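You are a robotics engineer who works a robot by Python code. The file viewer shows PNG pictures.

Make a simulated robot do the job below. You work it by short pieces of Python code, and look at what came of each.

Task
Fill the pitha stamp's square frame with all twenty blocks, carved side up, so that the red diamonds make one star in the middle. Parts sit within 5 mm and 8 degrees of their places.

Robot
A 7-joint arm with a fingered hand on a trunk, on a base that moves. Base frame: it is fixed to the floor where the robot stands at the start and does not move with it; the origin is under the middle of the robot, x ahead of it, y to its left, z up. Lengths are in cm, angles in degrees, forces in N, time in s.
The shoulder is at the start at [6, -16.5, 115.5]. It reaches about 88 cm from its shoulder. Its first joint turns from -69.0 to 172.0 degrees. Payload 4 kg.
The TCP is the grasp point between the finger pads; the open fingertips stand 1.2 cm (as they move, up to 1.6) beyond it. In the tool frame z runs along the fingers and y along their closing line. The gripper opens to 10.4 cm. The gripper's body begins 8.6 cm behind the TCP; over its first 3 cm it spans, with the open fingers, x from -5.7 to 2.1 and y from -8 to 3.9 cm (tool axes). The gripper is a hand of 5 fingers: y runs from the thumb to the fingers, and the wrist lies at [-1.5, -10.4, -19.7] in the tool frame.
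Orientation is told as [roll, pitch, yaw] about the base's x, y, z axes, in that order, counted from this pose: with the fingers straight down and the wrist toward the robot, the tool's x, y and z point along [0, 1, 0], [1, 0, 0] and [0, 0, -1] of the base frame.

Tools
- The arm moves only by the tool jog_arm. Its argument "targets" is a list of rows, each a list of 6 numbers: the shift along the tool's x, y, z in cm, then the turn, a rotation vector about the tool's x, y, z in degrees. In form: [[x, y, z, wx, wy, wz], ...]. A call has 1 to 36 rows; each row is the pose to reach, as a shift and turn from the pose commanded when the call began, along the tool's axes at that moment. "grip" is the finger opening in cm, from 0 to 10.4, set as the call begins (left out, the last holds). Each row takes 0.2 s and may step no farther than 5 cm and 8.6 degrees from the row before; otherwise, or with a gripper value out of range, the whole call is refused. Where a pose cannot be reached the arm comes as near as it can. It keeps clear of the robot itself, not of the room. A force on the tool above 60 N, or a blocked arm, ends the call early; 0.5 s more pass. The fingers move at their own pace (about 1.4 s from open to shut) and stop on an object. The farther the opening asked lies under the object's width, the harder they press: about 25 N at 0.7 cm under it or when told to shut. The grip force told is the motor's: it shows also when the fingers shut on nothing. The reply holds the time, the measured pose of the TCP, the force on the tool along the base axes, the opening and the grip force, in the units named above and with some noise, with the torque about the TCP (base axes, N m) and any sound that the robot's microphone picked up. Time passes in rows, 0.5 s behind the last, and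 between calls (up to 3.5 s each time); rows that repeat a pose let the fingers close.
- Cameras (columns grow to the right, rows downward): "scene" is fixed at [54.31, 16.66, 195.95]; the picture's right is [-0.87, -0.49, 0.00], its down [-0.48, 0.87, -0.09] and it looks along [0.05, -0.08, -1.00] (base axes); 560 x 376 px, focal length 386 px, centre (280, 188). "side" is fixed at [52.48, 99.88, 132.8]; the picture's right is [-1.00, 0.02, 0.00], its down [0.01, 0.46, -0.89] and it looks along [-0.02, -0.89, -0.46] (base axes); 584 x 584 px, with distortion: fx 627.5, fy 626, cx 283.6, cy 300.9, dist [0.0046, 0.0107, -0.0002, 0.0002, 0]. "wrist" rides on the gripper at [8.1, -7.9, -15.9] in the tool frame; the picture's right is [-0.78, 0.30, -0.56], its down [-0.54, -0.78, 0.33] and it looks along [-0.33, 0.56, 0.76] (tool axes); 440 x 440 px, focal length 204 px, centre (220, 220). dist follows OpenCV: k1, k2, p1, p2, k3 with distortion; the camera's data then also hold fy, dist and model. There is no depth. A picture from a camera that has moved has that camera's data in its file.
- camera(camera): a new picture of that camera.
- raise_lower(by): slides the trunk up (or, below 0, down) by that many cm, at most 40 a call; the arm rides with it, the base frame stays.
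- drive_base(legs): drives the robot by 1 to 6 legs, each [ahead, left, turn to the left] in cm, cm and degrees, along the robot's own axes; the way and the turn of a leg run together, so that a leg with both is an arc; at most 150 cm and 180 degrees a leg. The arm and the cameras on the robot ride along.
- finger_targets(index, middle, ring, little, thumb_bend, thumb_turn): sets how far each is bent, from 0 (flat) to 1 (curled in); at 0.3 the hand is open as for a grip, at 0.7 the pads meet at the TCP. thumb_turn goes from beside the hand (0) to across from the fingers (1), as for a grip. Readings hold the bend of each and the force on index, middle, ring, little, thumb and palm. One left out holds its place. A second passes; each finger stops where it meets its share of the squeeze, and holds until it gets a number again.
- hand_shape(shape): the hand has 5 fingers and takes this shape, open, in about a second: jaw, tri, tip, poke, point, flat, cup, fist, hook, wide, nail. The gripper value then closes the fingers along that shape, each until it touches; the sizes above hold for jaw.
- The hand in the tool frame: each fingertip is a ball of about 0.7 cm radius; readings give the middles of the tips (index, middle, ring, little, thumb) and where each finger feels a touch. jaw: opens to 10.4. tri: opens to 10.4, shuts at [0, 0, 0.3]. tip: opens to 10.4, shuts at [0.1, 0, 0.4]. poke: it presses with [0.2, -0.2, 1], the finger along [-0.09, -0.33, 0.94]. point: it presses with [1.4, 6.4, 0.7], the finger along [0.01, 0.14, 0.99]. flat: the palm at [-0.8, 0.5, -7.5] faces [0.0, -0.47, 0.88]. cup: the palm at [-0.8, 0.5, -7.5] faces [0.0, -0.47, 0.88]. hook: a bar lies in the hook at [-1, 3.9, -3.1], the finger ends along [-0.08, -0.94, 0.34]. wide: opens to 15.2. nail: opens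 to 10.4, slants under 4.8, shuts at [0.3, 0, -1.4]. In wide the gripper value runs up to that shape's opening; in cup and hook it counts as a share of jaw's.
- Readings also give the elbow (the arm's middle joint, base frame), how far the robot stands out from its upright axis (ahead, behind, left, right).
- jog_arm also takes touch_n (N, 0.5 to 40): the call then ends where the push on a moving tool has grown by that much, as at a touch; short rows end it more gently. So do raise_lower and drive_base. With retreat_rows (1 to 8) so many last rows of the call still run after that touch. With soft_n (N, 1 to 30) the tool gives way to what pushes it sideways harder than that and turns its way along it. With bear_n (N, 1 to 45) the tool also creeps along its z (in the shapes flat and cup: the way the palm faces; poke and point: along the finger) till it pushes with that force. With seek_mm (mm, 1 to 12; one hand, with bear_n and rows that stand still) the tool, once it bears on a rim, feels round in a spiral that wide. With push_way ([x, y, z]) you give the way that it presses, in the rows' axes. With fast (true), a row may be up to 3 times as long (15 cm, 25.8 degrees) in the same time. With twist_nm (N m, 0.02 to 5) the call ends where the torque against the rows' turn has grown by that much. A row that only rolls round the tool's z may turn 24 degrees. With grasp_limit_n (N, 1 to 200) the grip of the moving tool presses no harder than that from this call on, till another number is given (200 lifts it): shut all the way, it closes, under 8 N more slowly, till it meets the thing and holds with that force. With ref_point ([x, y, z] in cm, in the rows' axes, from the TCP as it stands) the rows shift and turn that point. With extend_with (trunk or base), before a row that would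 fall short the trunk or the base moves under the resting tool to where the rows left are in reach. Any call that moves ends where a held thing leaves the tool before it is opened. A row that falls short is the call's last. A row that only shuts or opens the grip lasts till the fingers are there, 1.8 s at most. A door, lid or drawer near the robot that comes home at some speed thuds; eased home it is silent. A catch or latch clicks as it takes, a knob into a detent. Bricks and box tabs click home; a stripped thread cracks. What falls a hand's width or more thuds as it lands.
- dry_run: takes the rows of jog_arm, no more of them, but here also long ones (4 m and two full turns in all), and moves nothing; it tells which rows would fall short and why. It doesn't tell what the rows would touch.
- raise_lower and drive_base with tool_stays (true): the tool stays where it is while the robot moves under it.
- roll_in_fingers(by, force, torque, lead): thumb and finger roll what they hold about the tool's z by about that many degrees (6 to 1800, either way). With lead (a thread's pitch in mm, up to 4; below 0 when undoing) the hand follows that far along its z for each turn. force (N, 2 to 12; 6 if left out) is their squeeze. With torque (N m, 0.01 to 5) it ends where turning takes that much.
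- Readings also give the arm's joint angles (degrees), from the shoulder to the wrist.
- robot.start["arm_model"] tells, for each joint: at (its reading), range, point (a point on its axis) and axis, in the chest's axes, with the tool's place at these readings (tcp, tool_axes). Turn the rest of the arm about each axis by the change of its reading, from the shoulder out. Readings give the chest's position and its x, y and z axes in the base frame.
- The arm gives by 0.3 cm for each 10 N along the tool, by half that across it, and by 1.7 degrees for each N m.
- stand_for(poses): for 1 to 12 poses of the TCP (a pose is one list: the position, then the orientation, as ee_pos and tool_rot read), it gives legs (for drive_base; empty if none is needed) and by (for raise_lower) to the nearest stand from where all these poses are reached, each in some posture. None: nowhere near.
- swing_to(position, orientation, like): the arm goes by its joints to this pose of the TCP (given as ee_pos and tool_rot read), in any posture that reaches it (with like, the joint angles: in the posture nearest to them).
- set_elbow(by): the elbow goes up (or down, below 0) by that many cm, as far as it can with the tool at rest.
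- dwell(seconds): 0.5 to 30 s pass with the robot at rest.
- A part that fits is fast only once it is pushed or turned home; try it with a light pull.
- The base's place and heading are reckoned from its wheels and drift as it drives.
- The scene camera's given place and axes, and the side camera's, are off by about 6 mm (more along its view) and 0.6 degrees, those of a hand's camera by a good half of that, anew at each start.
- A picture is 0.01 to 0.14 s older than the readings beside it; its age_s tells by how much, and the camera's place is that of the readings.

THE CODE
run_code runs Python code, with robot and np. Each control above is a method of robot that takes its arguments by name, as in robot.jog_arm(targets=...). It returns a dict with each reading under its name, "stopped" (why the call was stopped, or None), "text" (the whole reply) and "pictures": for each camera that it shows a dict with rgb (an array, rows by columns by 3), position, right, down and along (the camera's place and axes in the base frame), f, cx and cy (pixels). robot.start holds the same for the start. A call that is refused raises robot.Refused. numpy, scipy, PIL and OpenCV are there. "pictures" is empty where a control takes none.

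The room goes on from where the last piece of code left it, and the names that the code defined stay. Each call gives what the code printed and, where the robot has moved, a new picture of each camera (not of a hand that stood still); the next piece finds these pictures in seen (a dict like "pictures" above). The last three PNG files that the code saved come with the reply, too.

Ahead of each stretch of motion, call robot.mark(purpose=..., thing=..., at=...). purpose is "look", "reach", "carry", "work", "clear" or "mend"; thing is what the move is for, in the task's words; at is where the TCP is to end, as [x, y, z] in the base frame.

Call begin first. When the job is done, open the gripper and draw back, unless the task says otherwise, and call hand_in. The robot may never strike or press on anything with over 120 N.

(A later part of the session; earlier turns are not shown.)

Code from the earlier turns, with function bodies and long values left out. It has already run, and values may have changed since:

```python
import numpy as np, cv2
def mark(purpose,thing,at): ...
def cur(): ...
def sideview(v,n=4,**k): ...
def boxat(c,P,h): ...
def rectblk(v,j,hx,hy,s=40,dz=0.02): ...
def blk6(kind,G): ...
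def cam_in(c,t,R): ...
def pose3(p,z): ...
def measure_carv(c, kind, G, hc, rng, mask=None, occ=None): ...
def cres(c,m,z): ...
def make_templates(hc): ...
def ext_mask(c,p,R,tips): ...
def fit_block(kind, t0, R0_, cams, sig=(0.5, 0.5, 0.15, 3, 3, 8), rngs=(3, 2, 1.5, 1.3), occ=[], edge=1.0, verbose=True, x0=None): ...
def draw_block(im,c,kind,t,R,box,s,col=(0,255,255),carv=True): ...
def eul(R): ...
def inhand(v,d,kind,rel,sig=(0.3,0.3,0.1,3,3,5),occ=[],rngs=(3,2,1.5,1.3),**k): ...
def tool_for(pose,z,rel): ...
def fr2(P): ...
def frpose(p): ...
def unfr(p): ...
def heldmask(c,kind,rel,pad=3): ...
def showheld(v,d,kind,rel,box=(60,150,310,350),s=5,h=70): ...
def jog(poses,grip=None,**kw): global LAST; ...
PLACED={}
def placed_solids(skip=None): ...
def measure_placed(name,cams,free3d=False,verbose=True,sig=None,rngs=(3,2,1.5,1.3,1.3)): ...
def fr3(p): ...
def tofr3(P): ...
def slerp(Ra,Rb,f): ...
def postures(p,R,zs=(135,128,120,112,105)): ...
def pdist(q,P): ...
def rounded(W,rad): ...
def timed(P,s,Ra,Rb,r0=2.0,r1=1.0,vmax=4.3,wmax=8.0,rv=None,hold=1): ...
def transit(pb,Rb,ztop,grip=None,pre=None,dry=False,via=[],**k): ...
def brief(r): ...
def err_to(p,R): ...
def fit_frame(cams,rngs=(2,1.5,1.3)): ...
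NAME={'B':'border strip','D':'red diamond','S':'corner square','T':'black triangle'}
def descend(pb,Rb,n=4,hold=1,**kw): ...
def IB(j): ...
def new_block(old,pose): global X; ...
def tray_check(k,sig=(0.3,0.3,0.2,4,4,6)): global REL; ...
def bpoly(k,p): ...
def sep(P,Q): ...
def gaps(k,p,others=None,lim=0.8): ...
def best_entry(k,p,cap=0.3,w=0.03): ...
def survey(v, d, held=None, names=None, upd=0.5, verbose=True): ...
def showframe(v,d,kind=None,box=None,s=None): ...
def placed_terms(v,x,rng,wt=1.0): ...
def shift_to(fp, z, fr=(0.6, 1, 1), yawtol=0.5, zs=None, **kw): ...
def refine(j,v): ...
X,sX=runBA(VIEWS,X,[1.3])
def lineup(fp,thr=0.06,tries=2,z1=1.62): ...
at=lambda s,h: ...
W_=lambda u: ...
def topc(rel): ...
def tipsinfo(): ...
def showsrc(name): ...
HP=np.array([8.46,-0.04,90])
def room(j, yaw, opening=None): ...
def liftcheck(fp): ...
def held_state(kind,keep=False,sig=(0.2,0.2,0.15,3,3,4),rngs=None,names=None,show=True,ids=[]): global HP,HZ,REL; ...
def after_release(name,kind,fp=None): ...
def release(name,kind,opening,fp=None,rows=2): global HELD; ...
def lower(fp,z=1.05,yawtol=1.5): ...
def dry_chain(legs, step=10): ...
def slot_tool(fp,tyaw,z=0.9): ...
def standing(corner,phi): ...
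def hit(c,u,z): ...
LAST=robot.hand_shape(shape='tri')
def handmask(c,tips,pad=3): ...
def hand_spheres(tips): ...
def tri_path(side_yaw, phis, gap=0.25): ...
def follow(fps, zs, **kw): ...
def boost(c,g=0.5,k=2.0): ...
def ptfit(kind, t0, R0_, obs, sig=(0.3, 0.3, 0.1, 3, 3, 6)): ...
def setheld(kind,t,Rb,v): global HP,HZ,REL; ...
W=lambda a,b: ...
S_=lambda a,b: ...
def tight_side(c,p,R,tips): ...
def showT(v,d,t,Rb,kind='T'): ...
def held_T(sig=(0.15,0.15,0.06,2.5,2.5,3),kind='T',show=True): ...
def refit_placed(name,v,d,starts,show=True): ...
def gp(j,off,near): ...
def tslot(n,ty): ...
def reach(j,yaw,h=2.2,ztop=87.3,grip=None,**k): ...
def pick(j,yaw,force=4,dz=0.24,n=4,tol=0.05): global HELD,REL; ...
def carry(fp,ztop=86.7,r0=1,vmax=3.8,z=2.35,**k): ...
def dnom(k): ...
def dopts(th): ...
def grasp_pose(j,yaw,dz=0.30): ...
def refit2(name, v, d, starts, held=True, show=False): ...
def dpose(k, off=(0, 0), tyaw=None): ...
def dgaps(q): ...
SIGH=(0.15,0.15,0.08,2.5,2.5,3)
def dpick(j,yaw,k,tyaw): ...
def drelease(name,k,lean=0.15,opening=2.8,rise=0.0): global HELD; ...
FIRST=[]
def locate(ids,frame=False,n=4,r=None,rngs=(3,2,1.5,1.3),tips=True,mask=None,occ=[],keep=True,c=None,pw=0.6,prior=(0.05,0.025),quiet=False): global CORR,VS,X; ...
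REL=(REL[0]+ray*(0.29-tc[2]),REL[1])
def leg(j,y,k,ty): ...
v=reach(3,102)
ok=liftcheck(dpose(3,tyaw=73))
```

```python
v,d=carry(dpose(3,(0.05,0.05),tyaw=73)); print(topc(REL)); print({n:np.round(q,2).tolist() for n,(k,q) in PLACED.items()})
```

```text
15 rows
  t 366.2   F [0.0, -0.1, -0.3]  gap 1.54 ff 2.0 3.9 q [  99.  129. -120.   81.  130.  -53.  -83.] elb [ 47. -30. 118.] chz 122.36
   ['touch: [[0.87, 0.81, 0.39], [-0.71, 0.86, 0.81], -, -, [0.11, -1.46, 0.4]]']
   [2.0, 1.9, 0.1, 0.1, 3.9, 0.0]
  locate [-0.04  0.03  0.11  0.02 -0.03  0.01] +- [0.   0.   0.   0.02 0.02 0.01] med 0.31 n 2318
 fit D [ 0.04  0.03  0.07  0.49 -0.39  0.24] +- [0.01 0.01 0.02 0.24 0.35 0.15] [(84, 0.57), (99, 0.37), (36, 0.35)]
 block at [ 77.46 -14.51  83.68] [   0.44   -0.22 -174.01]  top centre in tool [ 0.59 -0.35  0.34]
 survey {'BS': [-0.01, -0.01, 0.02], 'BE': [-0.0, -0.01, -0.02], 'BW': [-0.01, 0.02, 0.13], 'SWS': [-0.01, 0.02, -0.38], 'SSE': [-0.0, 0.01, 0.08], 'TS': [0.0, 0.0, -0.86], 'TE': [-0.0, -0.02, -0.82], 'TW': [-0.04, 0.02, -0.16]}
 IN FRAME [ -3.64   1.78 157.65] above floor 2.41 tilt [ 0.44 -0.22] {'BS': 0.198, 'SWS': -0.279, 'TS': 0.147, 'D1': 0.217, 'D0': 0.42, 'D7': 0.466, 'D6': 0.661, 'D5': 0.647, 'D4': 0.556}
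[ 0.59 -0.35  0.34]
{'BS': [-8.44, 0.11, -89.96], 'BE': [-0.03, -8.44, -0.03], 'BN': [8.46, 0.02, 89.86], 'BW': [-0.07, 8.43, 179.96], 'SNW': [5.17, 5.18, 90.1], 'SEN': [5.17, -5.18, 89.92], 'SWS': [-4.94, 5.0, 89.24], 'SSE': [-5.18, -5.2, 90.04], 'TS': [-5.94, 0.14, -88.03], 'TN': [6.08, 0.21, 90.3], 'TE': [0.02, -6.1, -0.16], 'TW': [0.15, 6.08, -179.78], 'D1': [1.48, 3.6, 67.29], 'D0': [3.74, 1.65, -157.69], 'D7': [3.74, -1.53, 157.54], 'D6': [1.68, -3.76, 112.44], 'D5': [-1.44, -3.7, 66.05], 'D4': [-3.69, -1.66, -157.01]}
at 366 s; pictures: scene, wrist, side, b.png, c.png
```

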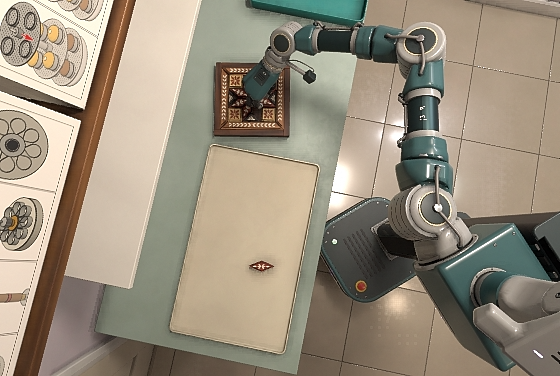

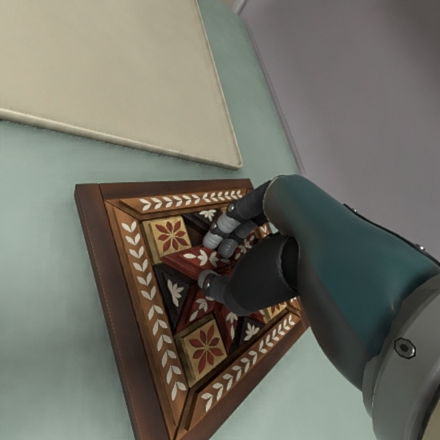

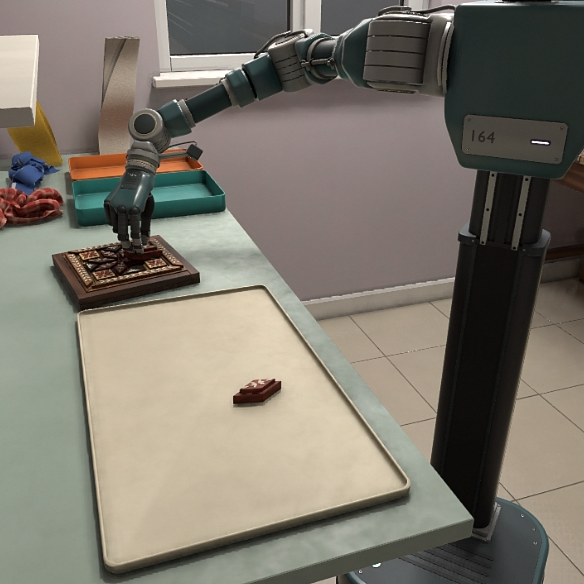

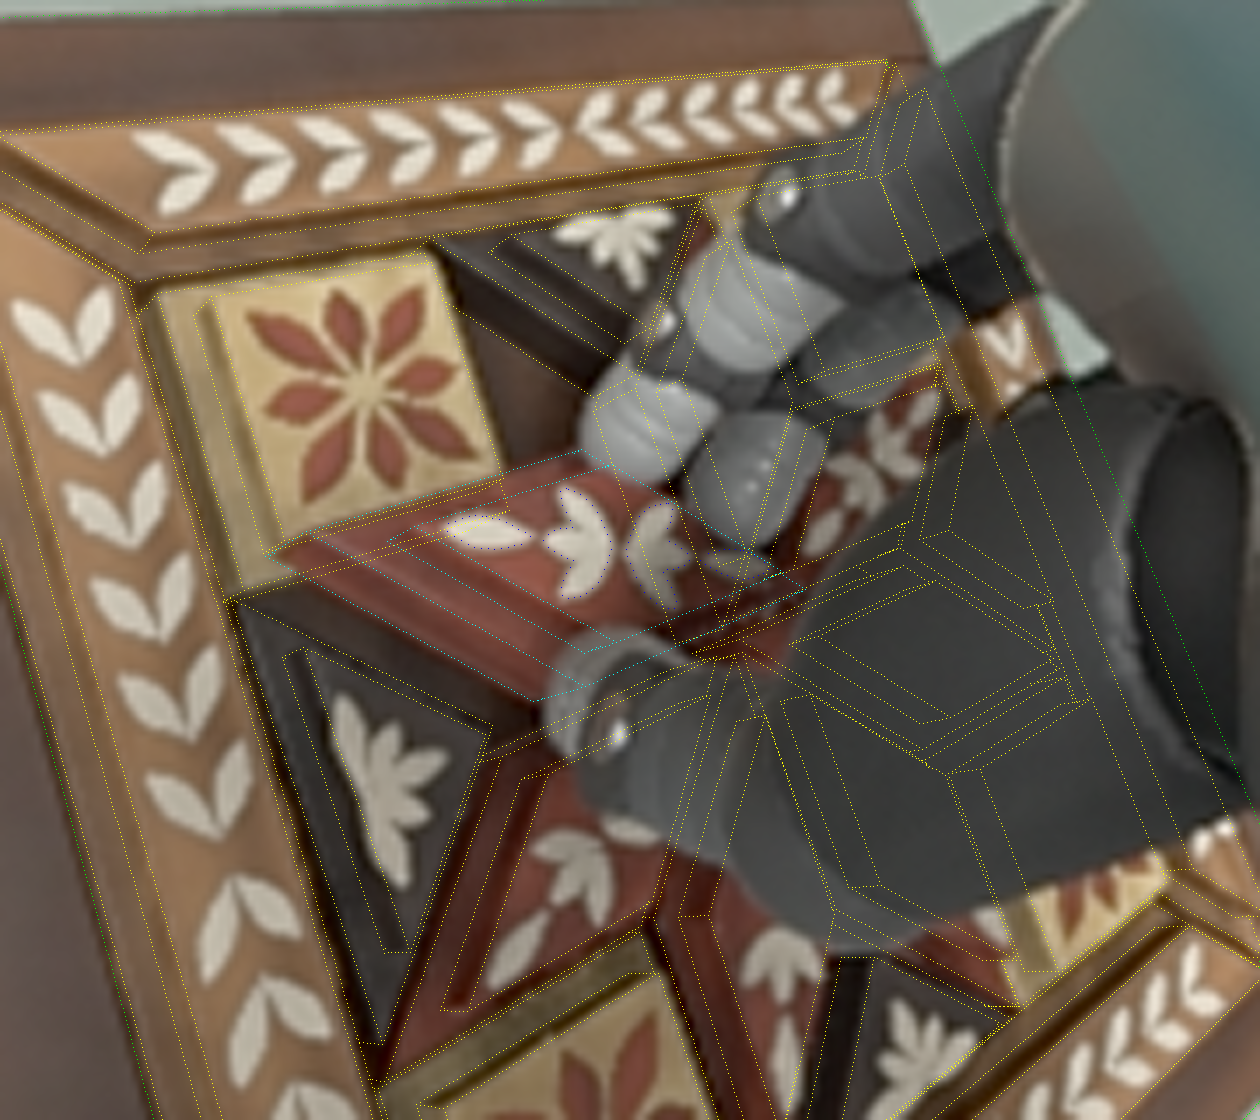

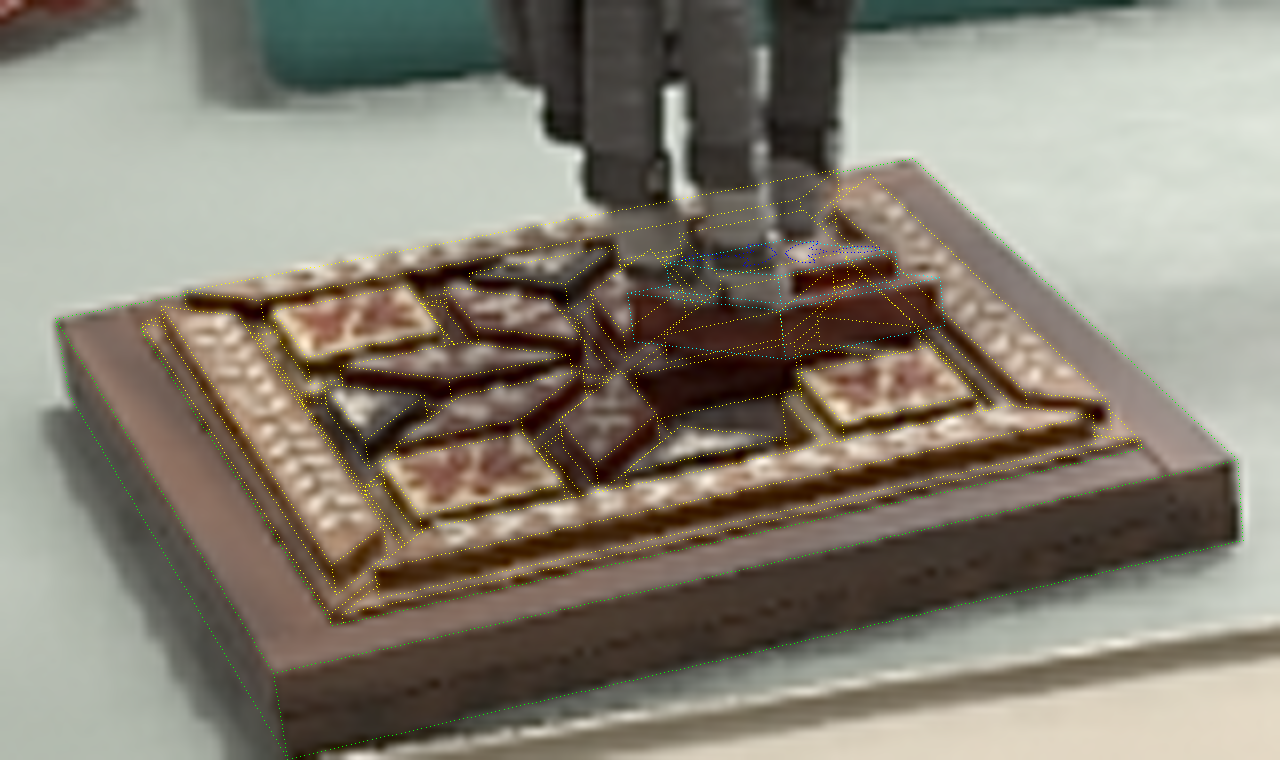

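```python
def ngaps(name,off=(0,0),dy=0):
    k,q=PLACED.pop(name)
    try: g=gaps(k,q+np.r_[off,dy],lim=0.45)
    finally: PLACED[name]=[k,q]
    return g
for n in ['SWS','TS','D4','D1','TW']: print(n,PLACED[n][1],ngaps(n))
print('TS moved',ngaps('TS',(-0.14,-0.14)))
print('SWS moved',ngaps('SWS',(0,0.2)))
for o in [(0,0),(0,0.15),(0,0.6),(-0.39,-0.39),(-0.15,-0.05)]: print(o,dgaps(dpose(3,o)))
print(dgaps(dnom(2)))
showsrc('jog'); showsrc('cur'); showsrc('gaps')
```

```text
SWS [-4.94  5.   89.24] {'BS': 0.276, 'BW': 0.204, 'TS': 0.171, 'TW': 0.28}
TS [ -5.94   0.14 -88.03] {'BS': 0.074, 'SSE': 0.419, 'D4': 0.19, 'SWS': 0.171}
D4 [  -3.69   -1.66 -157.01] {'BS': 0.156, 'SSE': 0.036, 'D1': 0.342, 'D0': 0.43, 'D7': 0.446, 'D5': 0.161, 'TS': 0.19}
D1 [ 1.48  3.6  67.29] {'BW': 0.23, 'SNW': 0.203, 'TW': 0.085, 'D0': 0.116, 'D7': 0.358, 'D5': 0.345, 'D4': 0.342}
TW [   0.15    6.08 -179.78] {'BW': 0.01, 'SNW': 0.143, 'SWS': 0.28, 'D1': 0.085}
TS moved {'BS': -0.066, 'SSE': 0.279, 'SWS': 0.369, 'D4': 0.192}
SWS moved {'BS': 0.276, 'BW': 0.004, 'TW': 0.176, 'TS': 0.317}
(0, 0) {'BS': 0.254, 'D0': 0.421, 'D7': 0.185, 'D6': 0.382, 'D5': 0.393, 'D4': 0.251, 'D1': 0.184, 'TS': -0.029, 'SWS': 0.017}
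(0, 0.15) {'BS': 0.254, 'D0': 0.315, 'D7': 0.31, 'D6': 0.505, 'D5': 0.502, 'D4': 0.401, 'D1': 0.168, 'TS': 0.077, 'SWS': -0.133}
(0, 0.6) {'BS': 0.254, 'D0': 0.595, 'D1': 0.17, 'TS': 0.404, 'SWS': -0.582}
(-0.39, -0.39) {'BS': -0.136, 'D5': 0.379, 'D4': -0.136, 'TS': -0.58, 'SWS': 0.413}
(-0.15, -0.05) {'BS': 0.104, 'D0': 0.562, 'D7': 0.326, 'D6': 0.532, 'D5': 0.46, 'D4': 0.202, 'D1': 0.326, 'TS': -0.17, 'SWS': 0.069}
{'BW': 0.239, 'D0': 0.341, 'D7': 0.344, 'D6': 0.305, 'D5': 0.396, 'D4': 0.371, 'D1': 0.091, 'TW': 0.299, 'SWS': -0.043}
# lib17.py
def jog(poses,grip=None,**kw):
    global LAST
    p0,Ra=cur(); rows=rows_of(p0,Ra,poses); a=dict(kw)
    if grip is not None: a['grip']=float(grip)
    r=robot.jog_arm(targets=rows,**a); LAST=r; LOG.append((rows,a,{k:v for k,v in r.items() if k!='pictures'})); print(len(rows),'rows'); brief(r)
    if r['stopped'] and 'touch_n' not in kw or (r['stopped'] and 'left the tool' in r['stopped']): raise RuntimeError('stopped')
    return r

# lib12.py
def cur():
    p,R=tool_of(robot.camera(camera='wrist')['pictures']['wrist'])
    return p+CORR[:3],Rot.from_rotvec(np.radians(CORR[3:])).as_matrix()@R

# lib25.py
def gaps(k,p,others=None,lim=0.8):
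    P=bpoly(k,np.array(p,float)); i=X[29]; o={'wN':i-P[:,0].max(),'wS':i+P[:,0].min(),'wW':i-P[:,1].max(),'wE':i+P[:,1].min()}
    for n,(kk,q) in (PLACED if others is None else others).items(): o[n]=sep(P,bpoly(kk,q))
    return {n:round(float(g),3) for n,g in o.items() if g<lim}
at 366 s; pictures: none, as the robot has not moved
```

```python
mark('carry',NAME['D'],tool_for(unfr(dpose(3)),X[31]+1.05,REL)[0])
follow([dpose(3,o) for o in [(0,0.2),(0,0.22),(0,0.42),(0,0.6)]],[1.95,1.62,1.6,1.6],touch_n=2.5)
v,d=held_state('D',sig=SIGH); print(topc(REL), HP[:2]-dnom(3)[:2]); print({n:np.round(PLACED[n][1],2).tolist() for n in ['SWS','TS','D4','D1','TW']})
```

```text
4 rows
  t 367.3   F [-0.1, -0.4, -0.1]  gap 1.59 ff 1.7 4.1 q [ 100.  129. -121.   81.  130.  -52.  -83.] elb [ 47. -30. 117.] chz 122.36
   ['touch: [[0.94, 0.73, 0.36], [-0.63, 0.93, 0.83], -, -, [0.24, -1.44, 0.45]]']
  locate [ 0.01  0.07  0.11  0.02 -0.    0.04] +- [0.   0.   0.   0.02 0.02 0.01] med 0.32 n 2256
 fit D [ 0.05  0.02  0.   -0.53  1.69 -1.14] +- [0.01 0.01 0.02 0.3  0.4  0.16] [(82, 0.49), (104, 0.34), (26, 0.41)]
 block at [ 77.44 -14.31  82.85] [  -0.14    1.5  -175.6 ]  top centre in tool [ 0.63 -0.39  0.34]
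 survey {'BS': [-0.01, -0.01, 0.01], 'BE': [-0.0, -0.0, 0.01], 'BW': [-0.01, 0.0, 0.14], 'SSE': [-0.01, 0.01, -0.04], 'TE': [-0.0, -0.0, -0.95], 'TW': [-0.03, 0.01, 0.11], 'TS': [0.0, 0.0, -0.37], 'SWS': [-0.01, 0.12, -0.97]}
 IN FRAME [ -3.56   1.96 156.06] above floor 1.59 tilt [-0.14  1.5 ] {'BS': 0.32, 'D0': 0.459, 'D7': 0.552, 'D6': 0.737, 'D5': 0.728, 'D4': 0.646, 'D1': 0.185, 'TS': 0.319, 'SWS': -0.417}
[ 0.63 -0.39  0.34] [0.02 0.48]
{'SWS': [-4.95, 5.06, 88.76], 'TS': [-5.94, 0.14, -88.21], 'D4': [-3.69, -1.66, -157.01], 'D1': [1.48, 3.6, 67.29], 'TW': [0.13, 6.08, -179.73]}
at 367 s; pictures: scene, wrist, side, b.png, c.png
```

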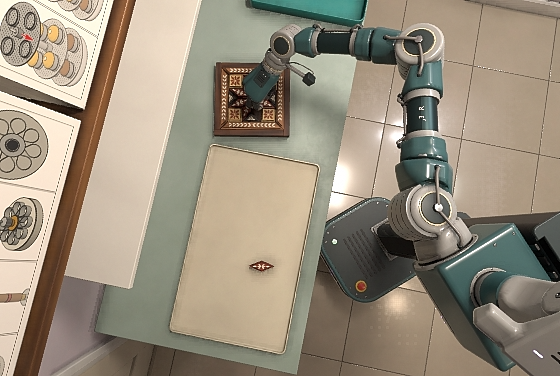

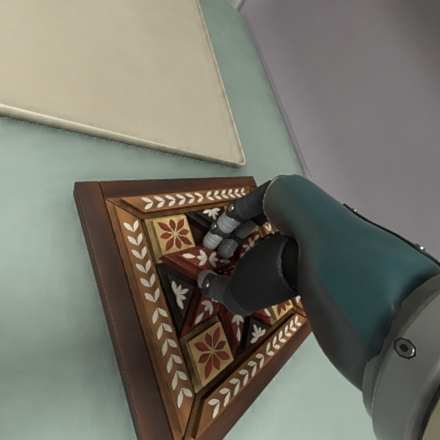

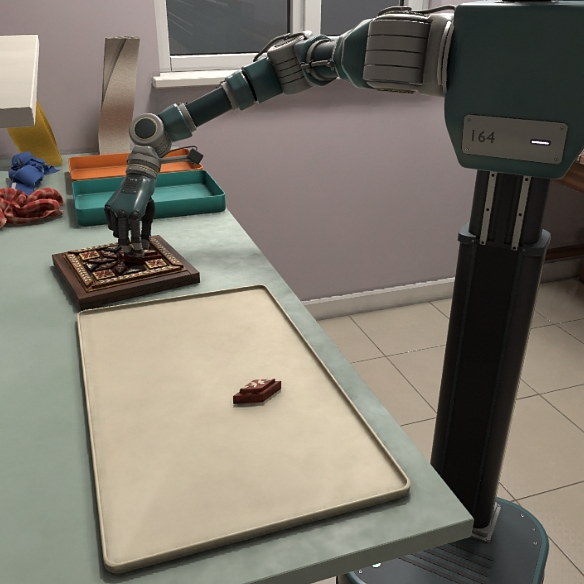

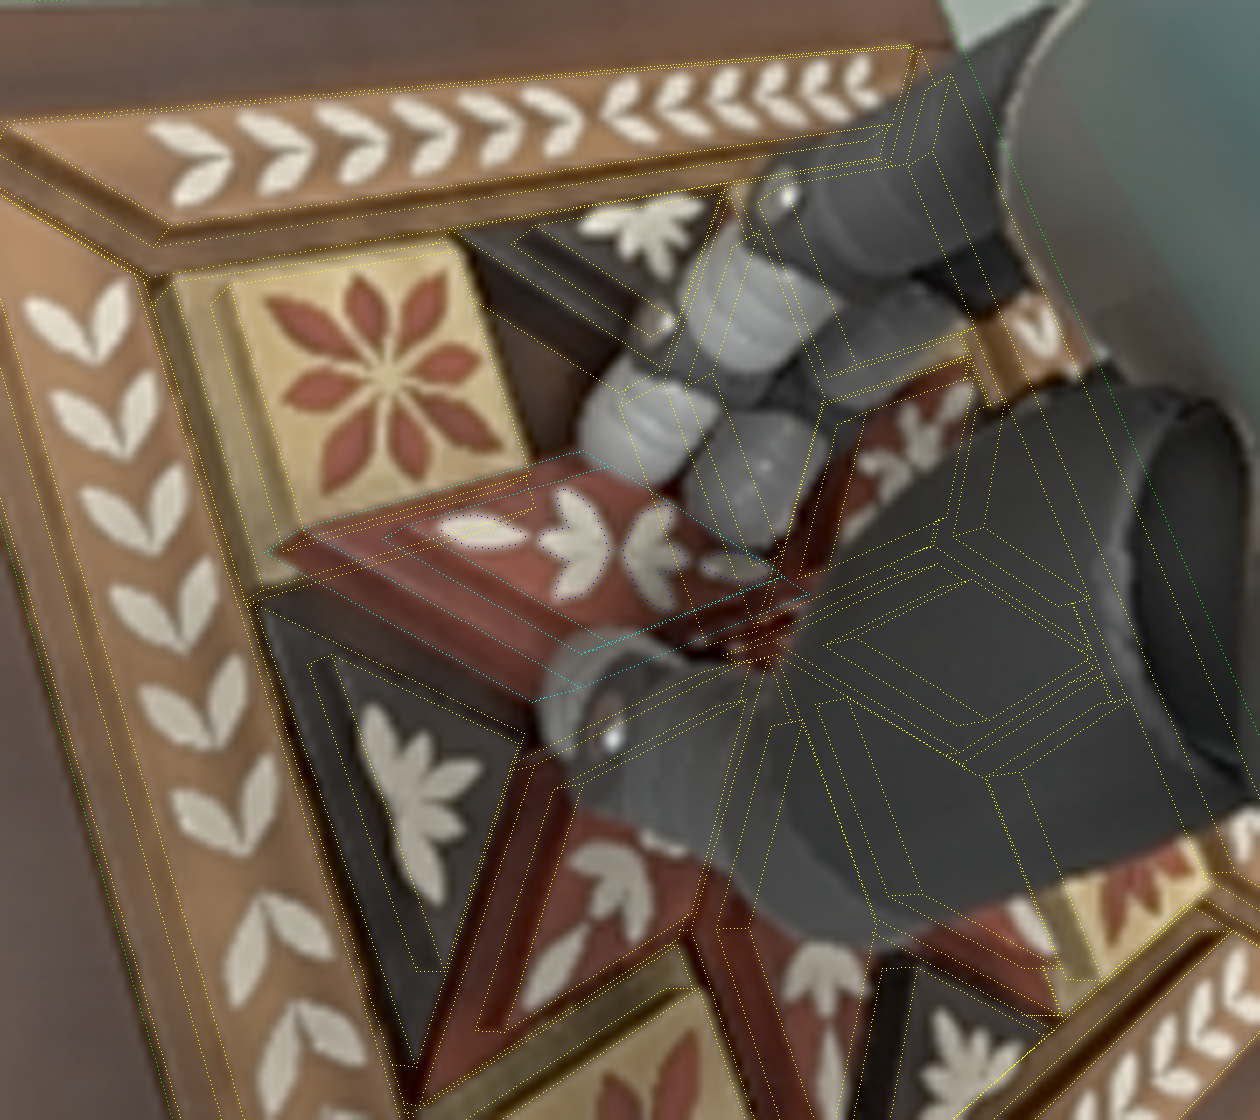

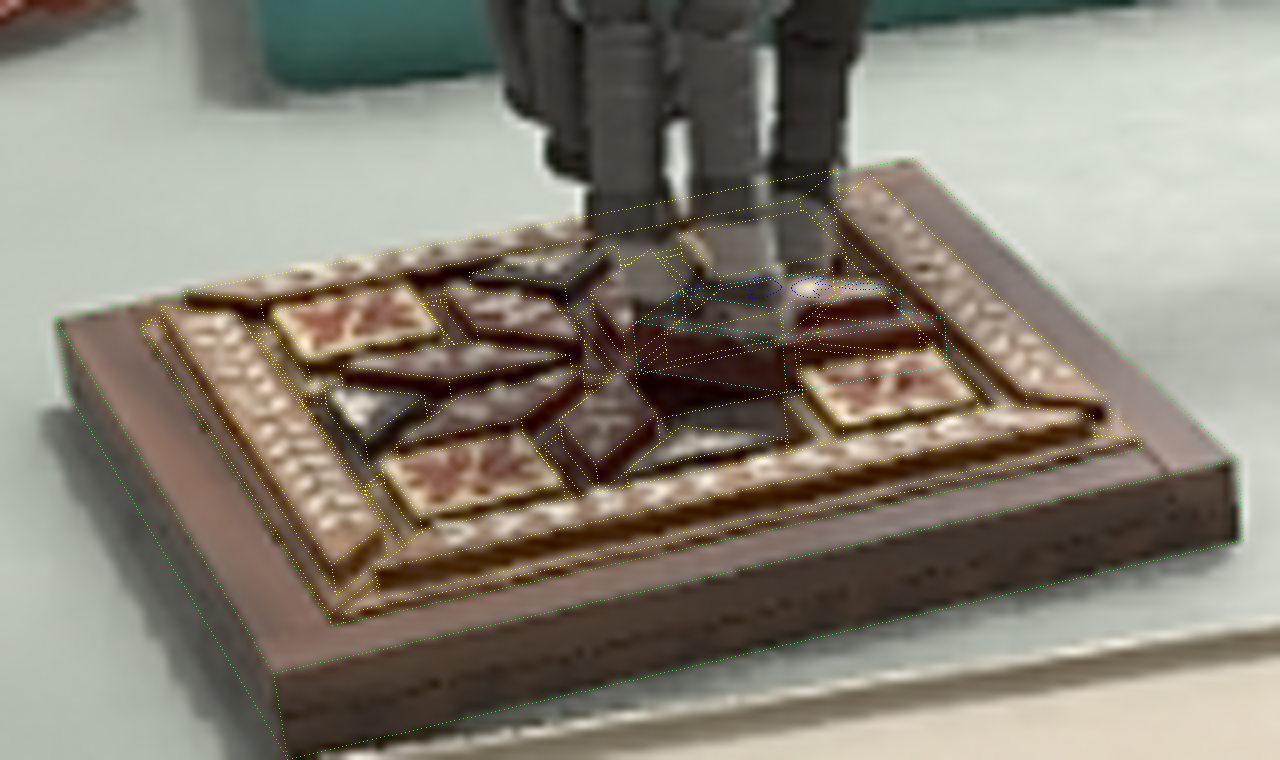

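```python
PLACED['SWS'][1]=np.array([-4.95,5.12,88.6])
follow([dpose(3,o) for o in [(-0.1,0.15),(-0.25,-0.15),(-0.41,-0.41)]],[1.6,1.6,1.6],touch_n=2.5)
v,d=held_state('D',sig=SIGH); print(topc(REL), HP[:2]-dnom(3)[:2]); print({n:np.round(PLACED[n][1],2).tolist() for n in ['SWS','TS','D4','D1','TW']})
```

```text
3 rows
  t 368.3   F [-0.5, 0.1, -0.2]  gap 1.59 ff 1.8 4.0 q [ 102.  129. -121.   78.  130.  -54.  -86.] elb [ 47. -30. 117.] chz 122.36
   ['touch: [[0.99, 0.73, 0.49], [-0.6, 0.96, 0.76], -, -, [0.2, -1.47, 0.44]]']
  locate [-0.1   0.05 -0.04 -0.03 -0.03  0.05] +- [0.   0.   0.   0.02 0.02 0.01] med 0.27 n 2206
 fit D [-0.   -0.    0.01  0.19  0.17 -0.32] +- [0.01 0.01 0.02 0.42 0.4  0.16] [(65, 0.46), (103, 0.3), (32, 0.55)]
 block at [ 77.49 -15.26  82.86] [  -0.13    1.68 -174.12]  top centre in tool [ 0.62 -0.38  0.33]
 survey {'BS': [-0.01, -0.01, -0.02], 'BE': [-0.01, -0.0, -0.0], 'BW': [-0.0, 0.0, 0.03], 'SSE': [-0.01, 0.0, 0.17], 'TE': [-0.01, -0.01, -0.32], 'TW': [0.01, -0.0, 0.29], 'TS': [-0.13, -0.12, -2.6], 'SWS': [-0.01, 0.01, -0.22]}
 IN FRAME [ -3.97   1.1  157.54] above floor 1.59 tilt [-0.13  1.68] {'BS': -0.123, 'D7': 0.725, 'D6': 0.768, 'D5': 0.385, 'D4': -0.124, 'D1': 0.725, 'TS': -0.45, 'SWS': 0.5}
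[ 0.62 -0.38  0.33] [-0.39 -0.38]
{'SWS': [-4.95, 5.12, 88.49], 'TS': [-6.01, 0.08, -89.51], 'D4': [-3.69, -1.66, -157.01], 'D1': [1.48, 3.6, 67.29], 'TW': [0.14, 6.08, -179.59]}
at 368 s; pictures: scene, wrist, side, b.png, c.png
```

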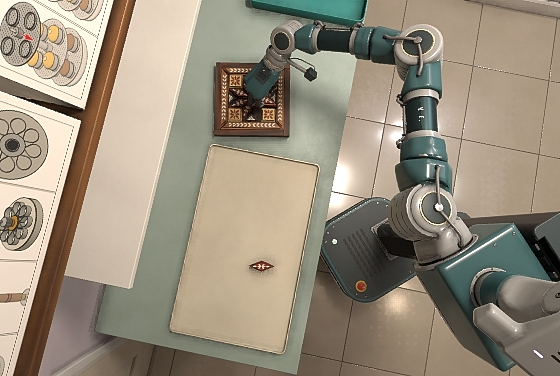

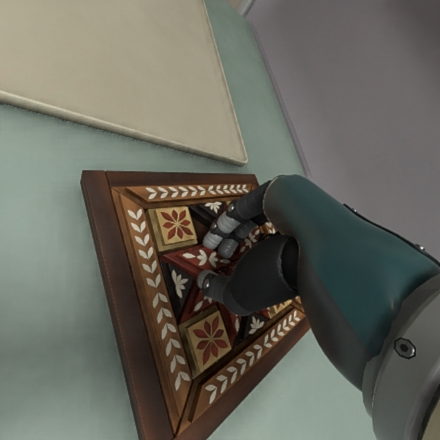

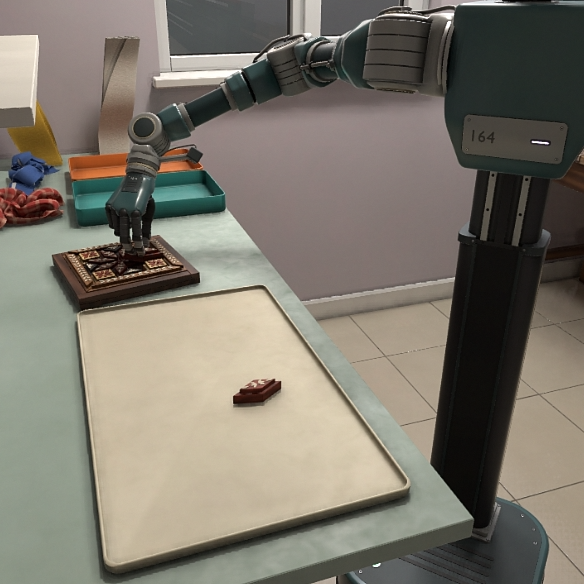

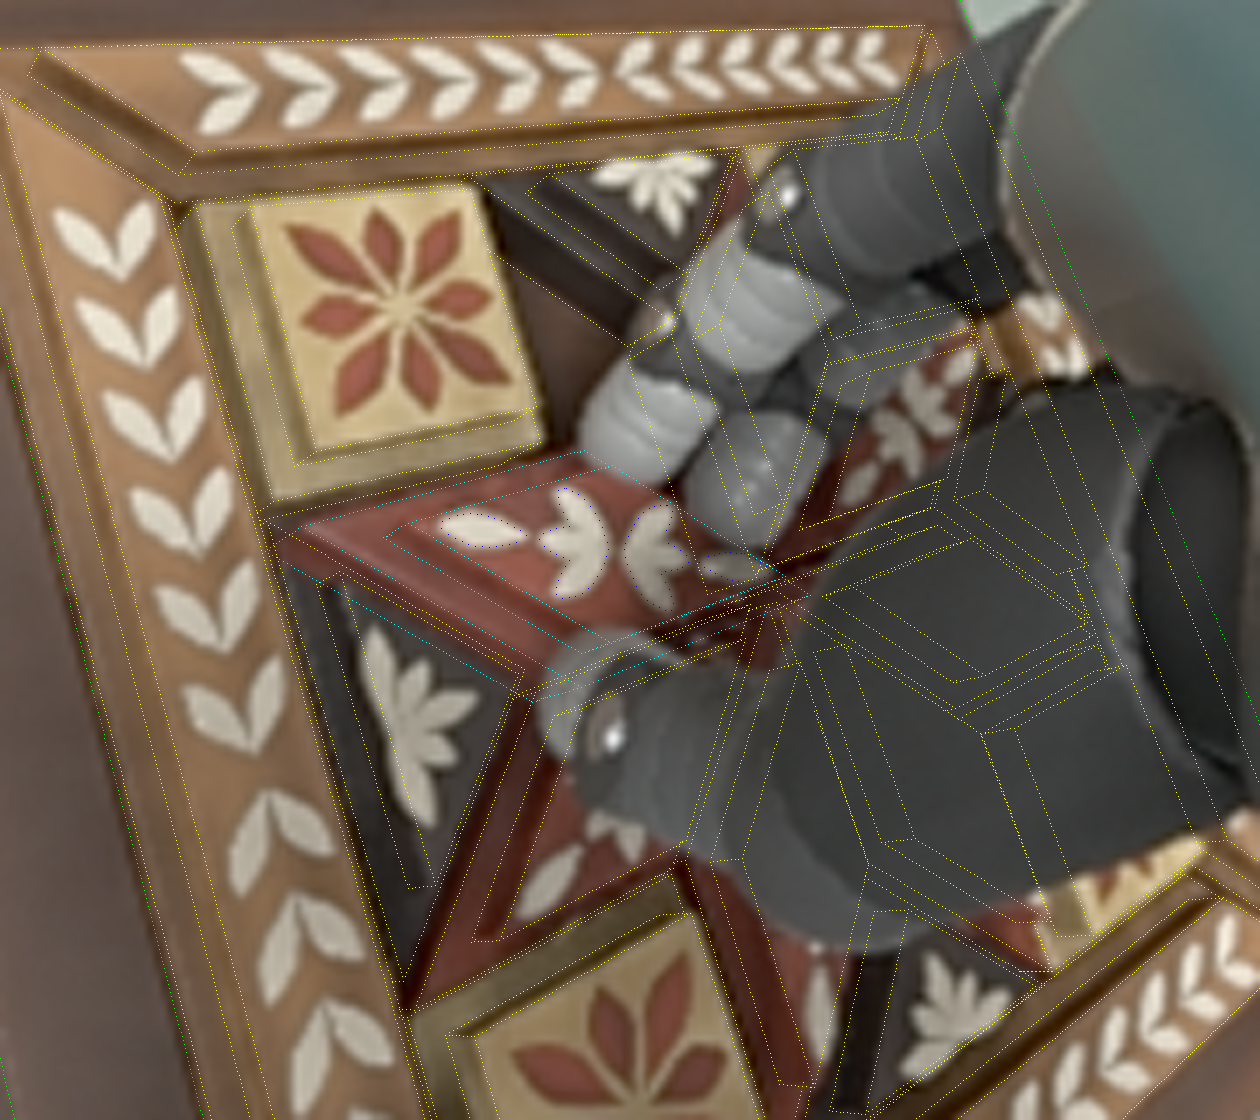

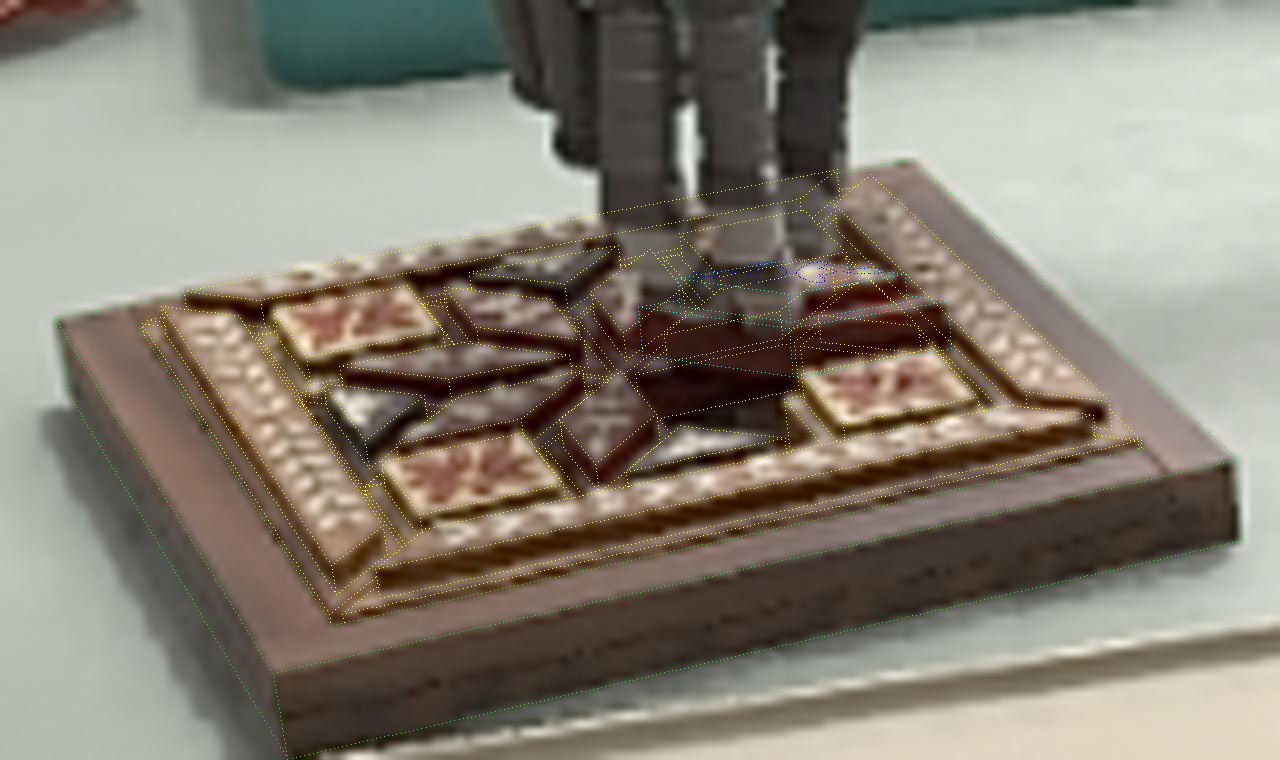

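```python
PLACED['TS'][1]=np.array([-6.07,0.02,-90.3])
best=max(((min(dgaps(dpose(3,(a,b))).values()),a,b) for a in np.arange(-0.2,0.2,0.02) for b in np.arange(-0.2,0.2,0.02)))
print(best,dgaps(dpose(3,best[1:])))
o=np.array(best[1:]); 
follow([dpose(3,o+[-0.15,-0.15]),dpose(3,o),dpose(3,o)],[1.55,1.48,1.48],touch_n=2.5)
v,d=held_state('D',sig=SIGH); print(topc(REL), HP[:2]-dnom(3)[:2]); print({n:np.round(PLACED[n][1],2).tolist() for n in ['SWS','TS','D4','D1','TW']})
```

```text
(0.171, np.float64(0.07999999999999985), np.float64(-0.08000000000000007)) {'BS': 0.345, 'D0': 0.421, 'D7': 0.185, 'D6': 0.302, 'D5': 0.28, 'D4': 0.171, 'D1': 0.184, 'TS': 0.174, 'SWS': 0.189}
3 rows
  t 369.1   F [0.1, -0.3, 1.0]  gap 1.59 ff 1.8 4.0 q [ 102.  128. -122.   78.  130.  -54.  -85.] elb [ 47. -30. 117.] chz 122.36
   ['touch: [[0.86, 0.66, 0.52], [-0.51, 0.9, 0.78], -, -, [0.16, -1.56, 0.33]]']
  locate [-0.05  0.07  0.07  0.05 -0.03  0.01] +- [0.   0.   0.   0.02 0.02 0.01] med 0.29 n 2311
 fit D [-0.01 -0.01 -0.03  0.2  -0.27  0.12] +- [0.01 0.01 0.02 0.29 0.43 0.17] [(80, 0.45), (104, 0.36), (28, 0.33)]
 block at [ 77.84 -14.82  82.62] [   0.18    1.34 -174.01]  top centre in tool [ 0.62 -0.37  0.37]
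 survey {'BS': [-0.0, -0.0, 0.01], 'BE': [-0.0, -0.0, -0.01], 'BW': [-0.01, -0.0, 0.01], 'SSE': [-0.0, -0.0, -0.07], 'TE': [0.0, -0.0, 0.23], 'TW': [-0.02, 0.0, -0.2], 'TS': [-0.04, -0.01, 0.57], 'SWS': [-0.01, 0.0, -0.2]}
 IN FRAME [ -3.45   1.33 157.65] above floor 1.36 tilt [0.18 1.34] {'BS': 0.394, 'D0': 0.427, 'D7': 0.191, 'D6': 0.248, 'D5': 0.199, 'D4': 0.108, 'D1': 0.191, 'TS': 0.181, 'SWS': 0.258}
[ 0.62 -0.37  0.37] [ 0.13 -0.15]
{'SWS': [-4.96, 5.12, 88.39], 'TS': [-6.09, 0.02, -90.01], 'D4': [-3.69, -1.66, -157.01], 'D1': [1.48, 3.6, 67.29], 'TW': [0.13, 6.08, -179.69]}
at 369 s; pictures: scene, wrist, side, b.png, c.png
```

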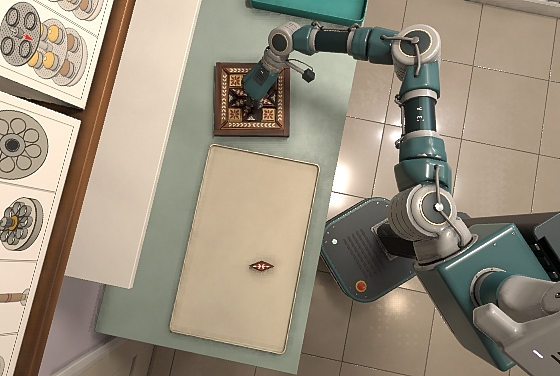

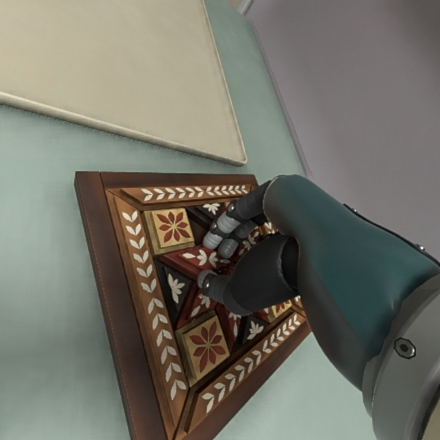

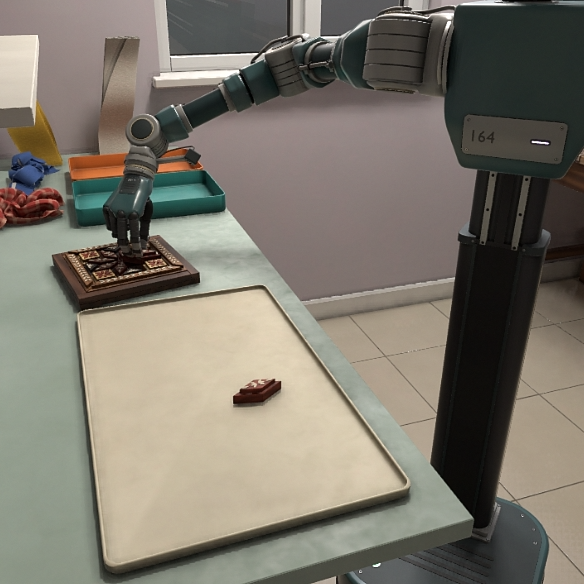

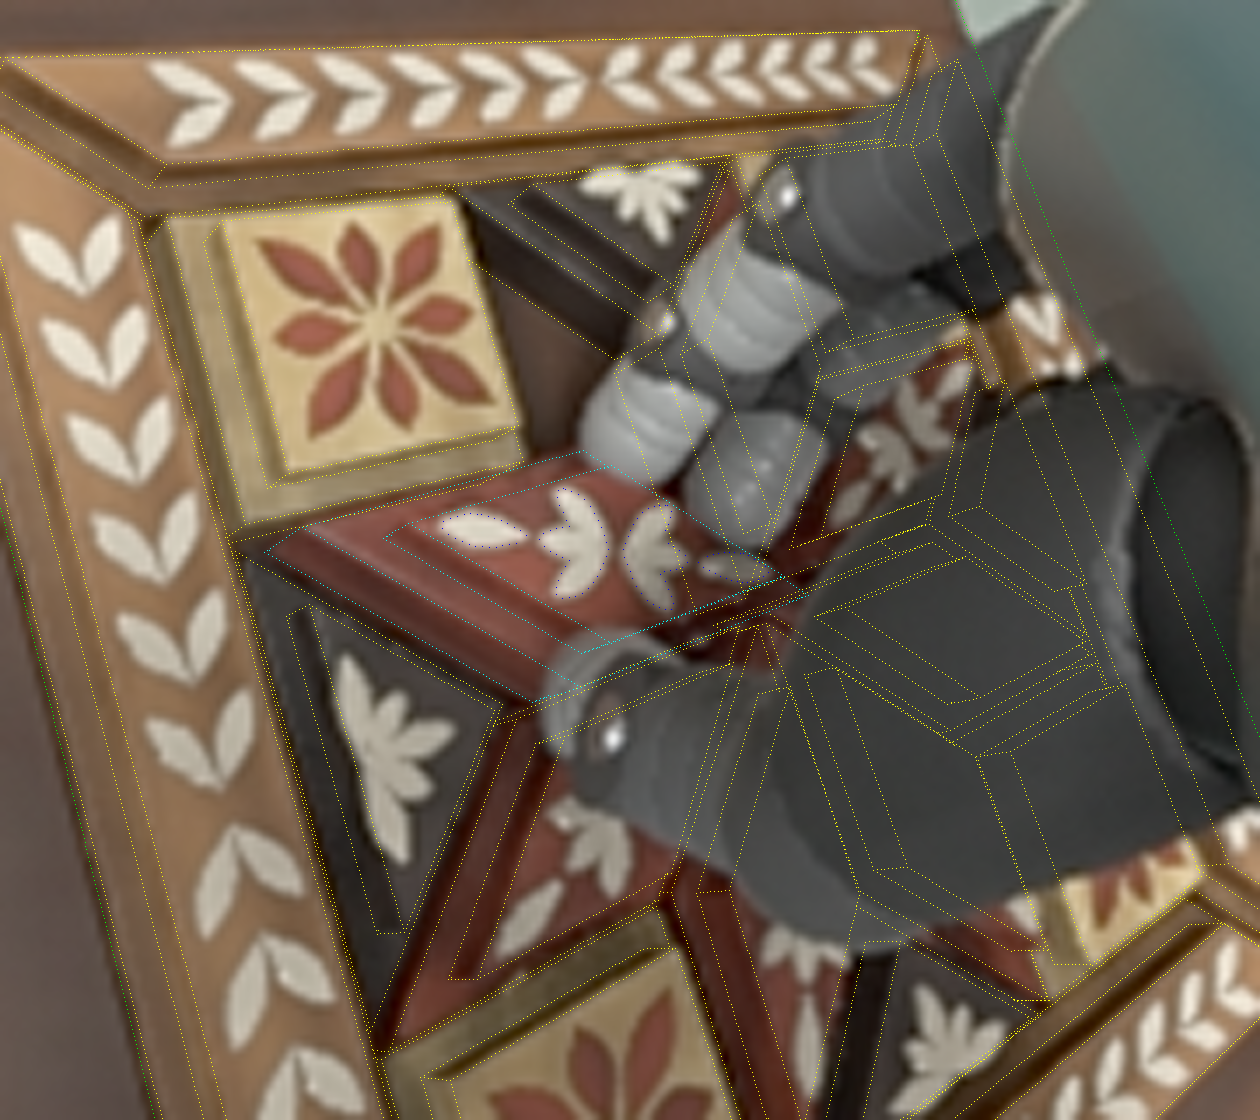

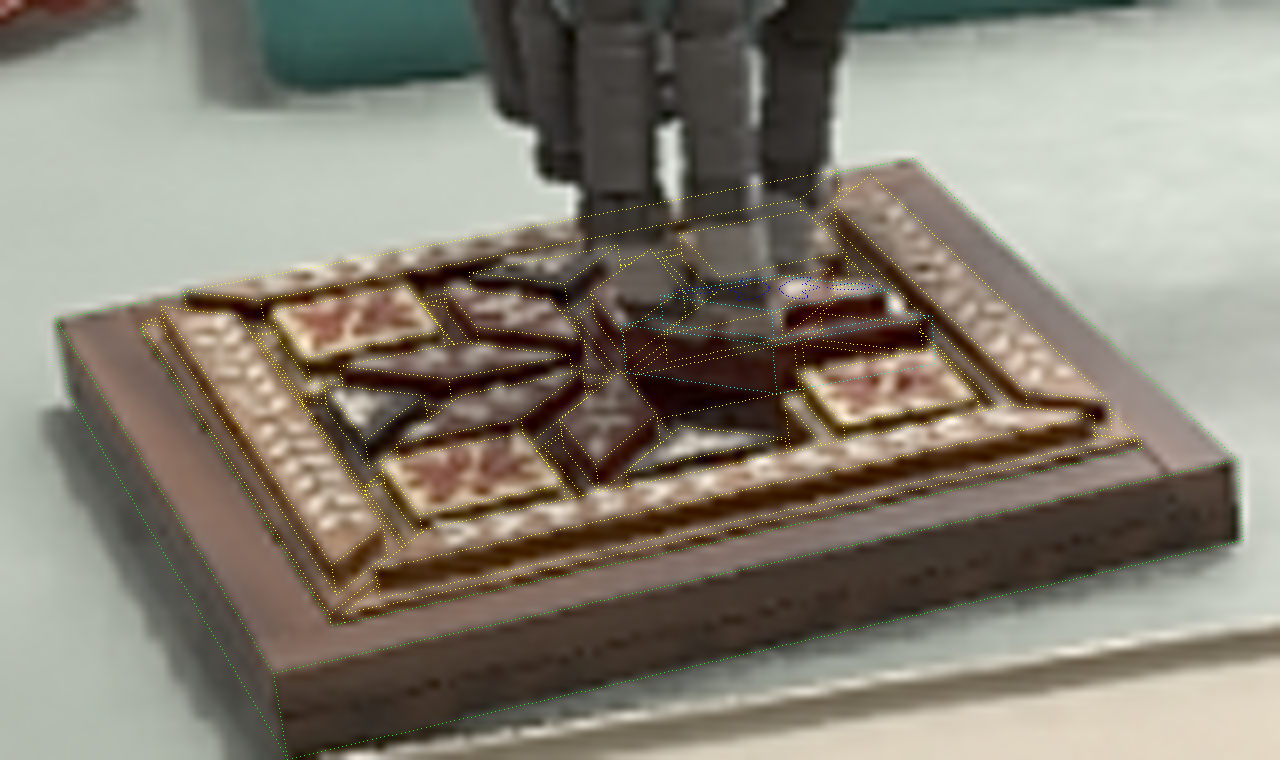

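```python
o=HP[:2]-dnom(3)[:2]
follow([dpose(3,o+[-0.02,0.02]),dpose(3,(0.08,-0.13)),dpose(3,(-0.04,-0.15))],[1.22,1.08,1.05],touch_n=2)
v,d=held_state('D',sig=SIGH); print(topc(REL), HP[:2]-dnom(3)[:2], 'tcp above floor',cur()[0][2]-X[31]); print({n:np.round(PLACED[n][1],2).tolist() for n in ['SWS','TS','D4','D1','TW']})
```

```text
3 rows
  t 370.0   F [0.3, -0.3, -0.8]  gap 1.59 ff 1.8 4.0 q [ 102.  128. -122.   78.  130.  -54.  -85.] elb [ 47. -30. 117.] chz 122.36
   ['touch: [[0.93, 0.8, 0.56], [-0.5, 0.9, 0.78], -, -, [0.22, -1.55, 0.36]]']
  locate [ 0.02  0.01  0.13  0.05 -0.03 -0.01] +- [0.   0.   0.   0.02 0.02 0.01] med 0.28 n 2297
 fit D [ 0.14  0.06  0.23 -2.17 -0.97  0.13] +- [0.01 0.01 0.02 0.28 0.42 0.17] [(84, 0.5), (103, 0.32), (19, 0.63)]
 block at [ 77.51 -14.83  82.6 ] [  -2.07    0.4  -174.34]  top centre in tool [ 0.72 -0.47  0.13]
 survey {'BS': [-0.0, -0.0, 0.01], 'BE': [-0.0, 0.0, 0.0], 'BW': [-0.0, 0.0, 0.03], 'SSE': [-0.0, 0.0, -0.0], 'TE': [-0.01, 0.0, 0.0], 'TW': [-0.01, -0.01, -0.38], 'TS': [-0.02, -0.01, -0.03], 'SWS': [-0.0, 0.0, -0.19]}
 IN FRAME [ -3.74   1.48 157.32] above floor 1.33 tilt [-2.07  0.4 ] {'BS': 0.116, 'D0': 0.551, 'D7': 0.316, 'D6': 0.545, 'D5': 0.491, 'D4': 0.232, 'D1': 0.33, 'TS': 0.098, 'SWS': 0.12}
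[ 0.72 -0.47  0.13] [-0.16 -0.01] tcp above floor 3.5074421250987626
{'SWS': [-4.96, 5.12, 88.3], 'TS': [-6.1, 0.01, -90.03], 'D4': [-3.69, -1.66, -157.01], 'D1': [1.48, 3.6, 67.29], 'TW': [0.12, 6.08, -179.88]}
at 370 s; pictures: scene, wrist, side, b.png, c.png
```

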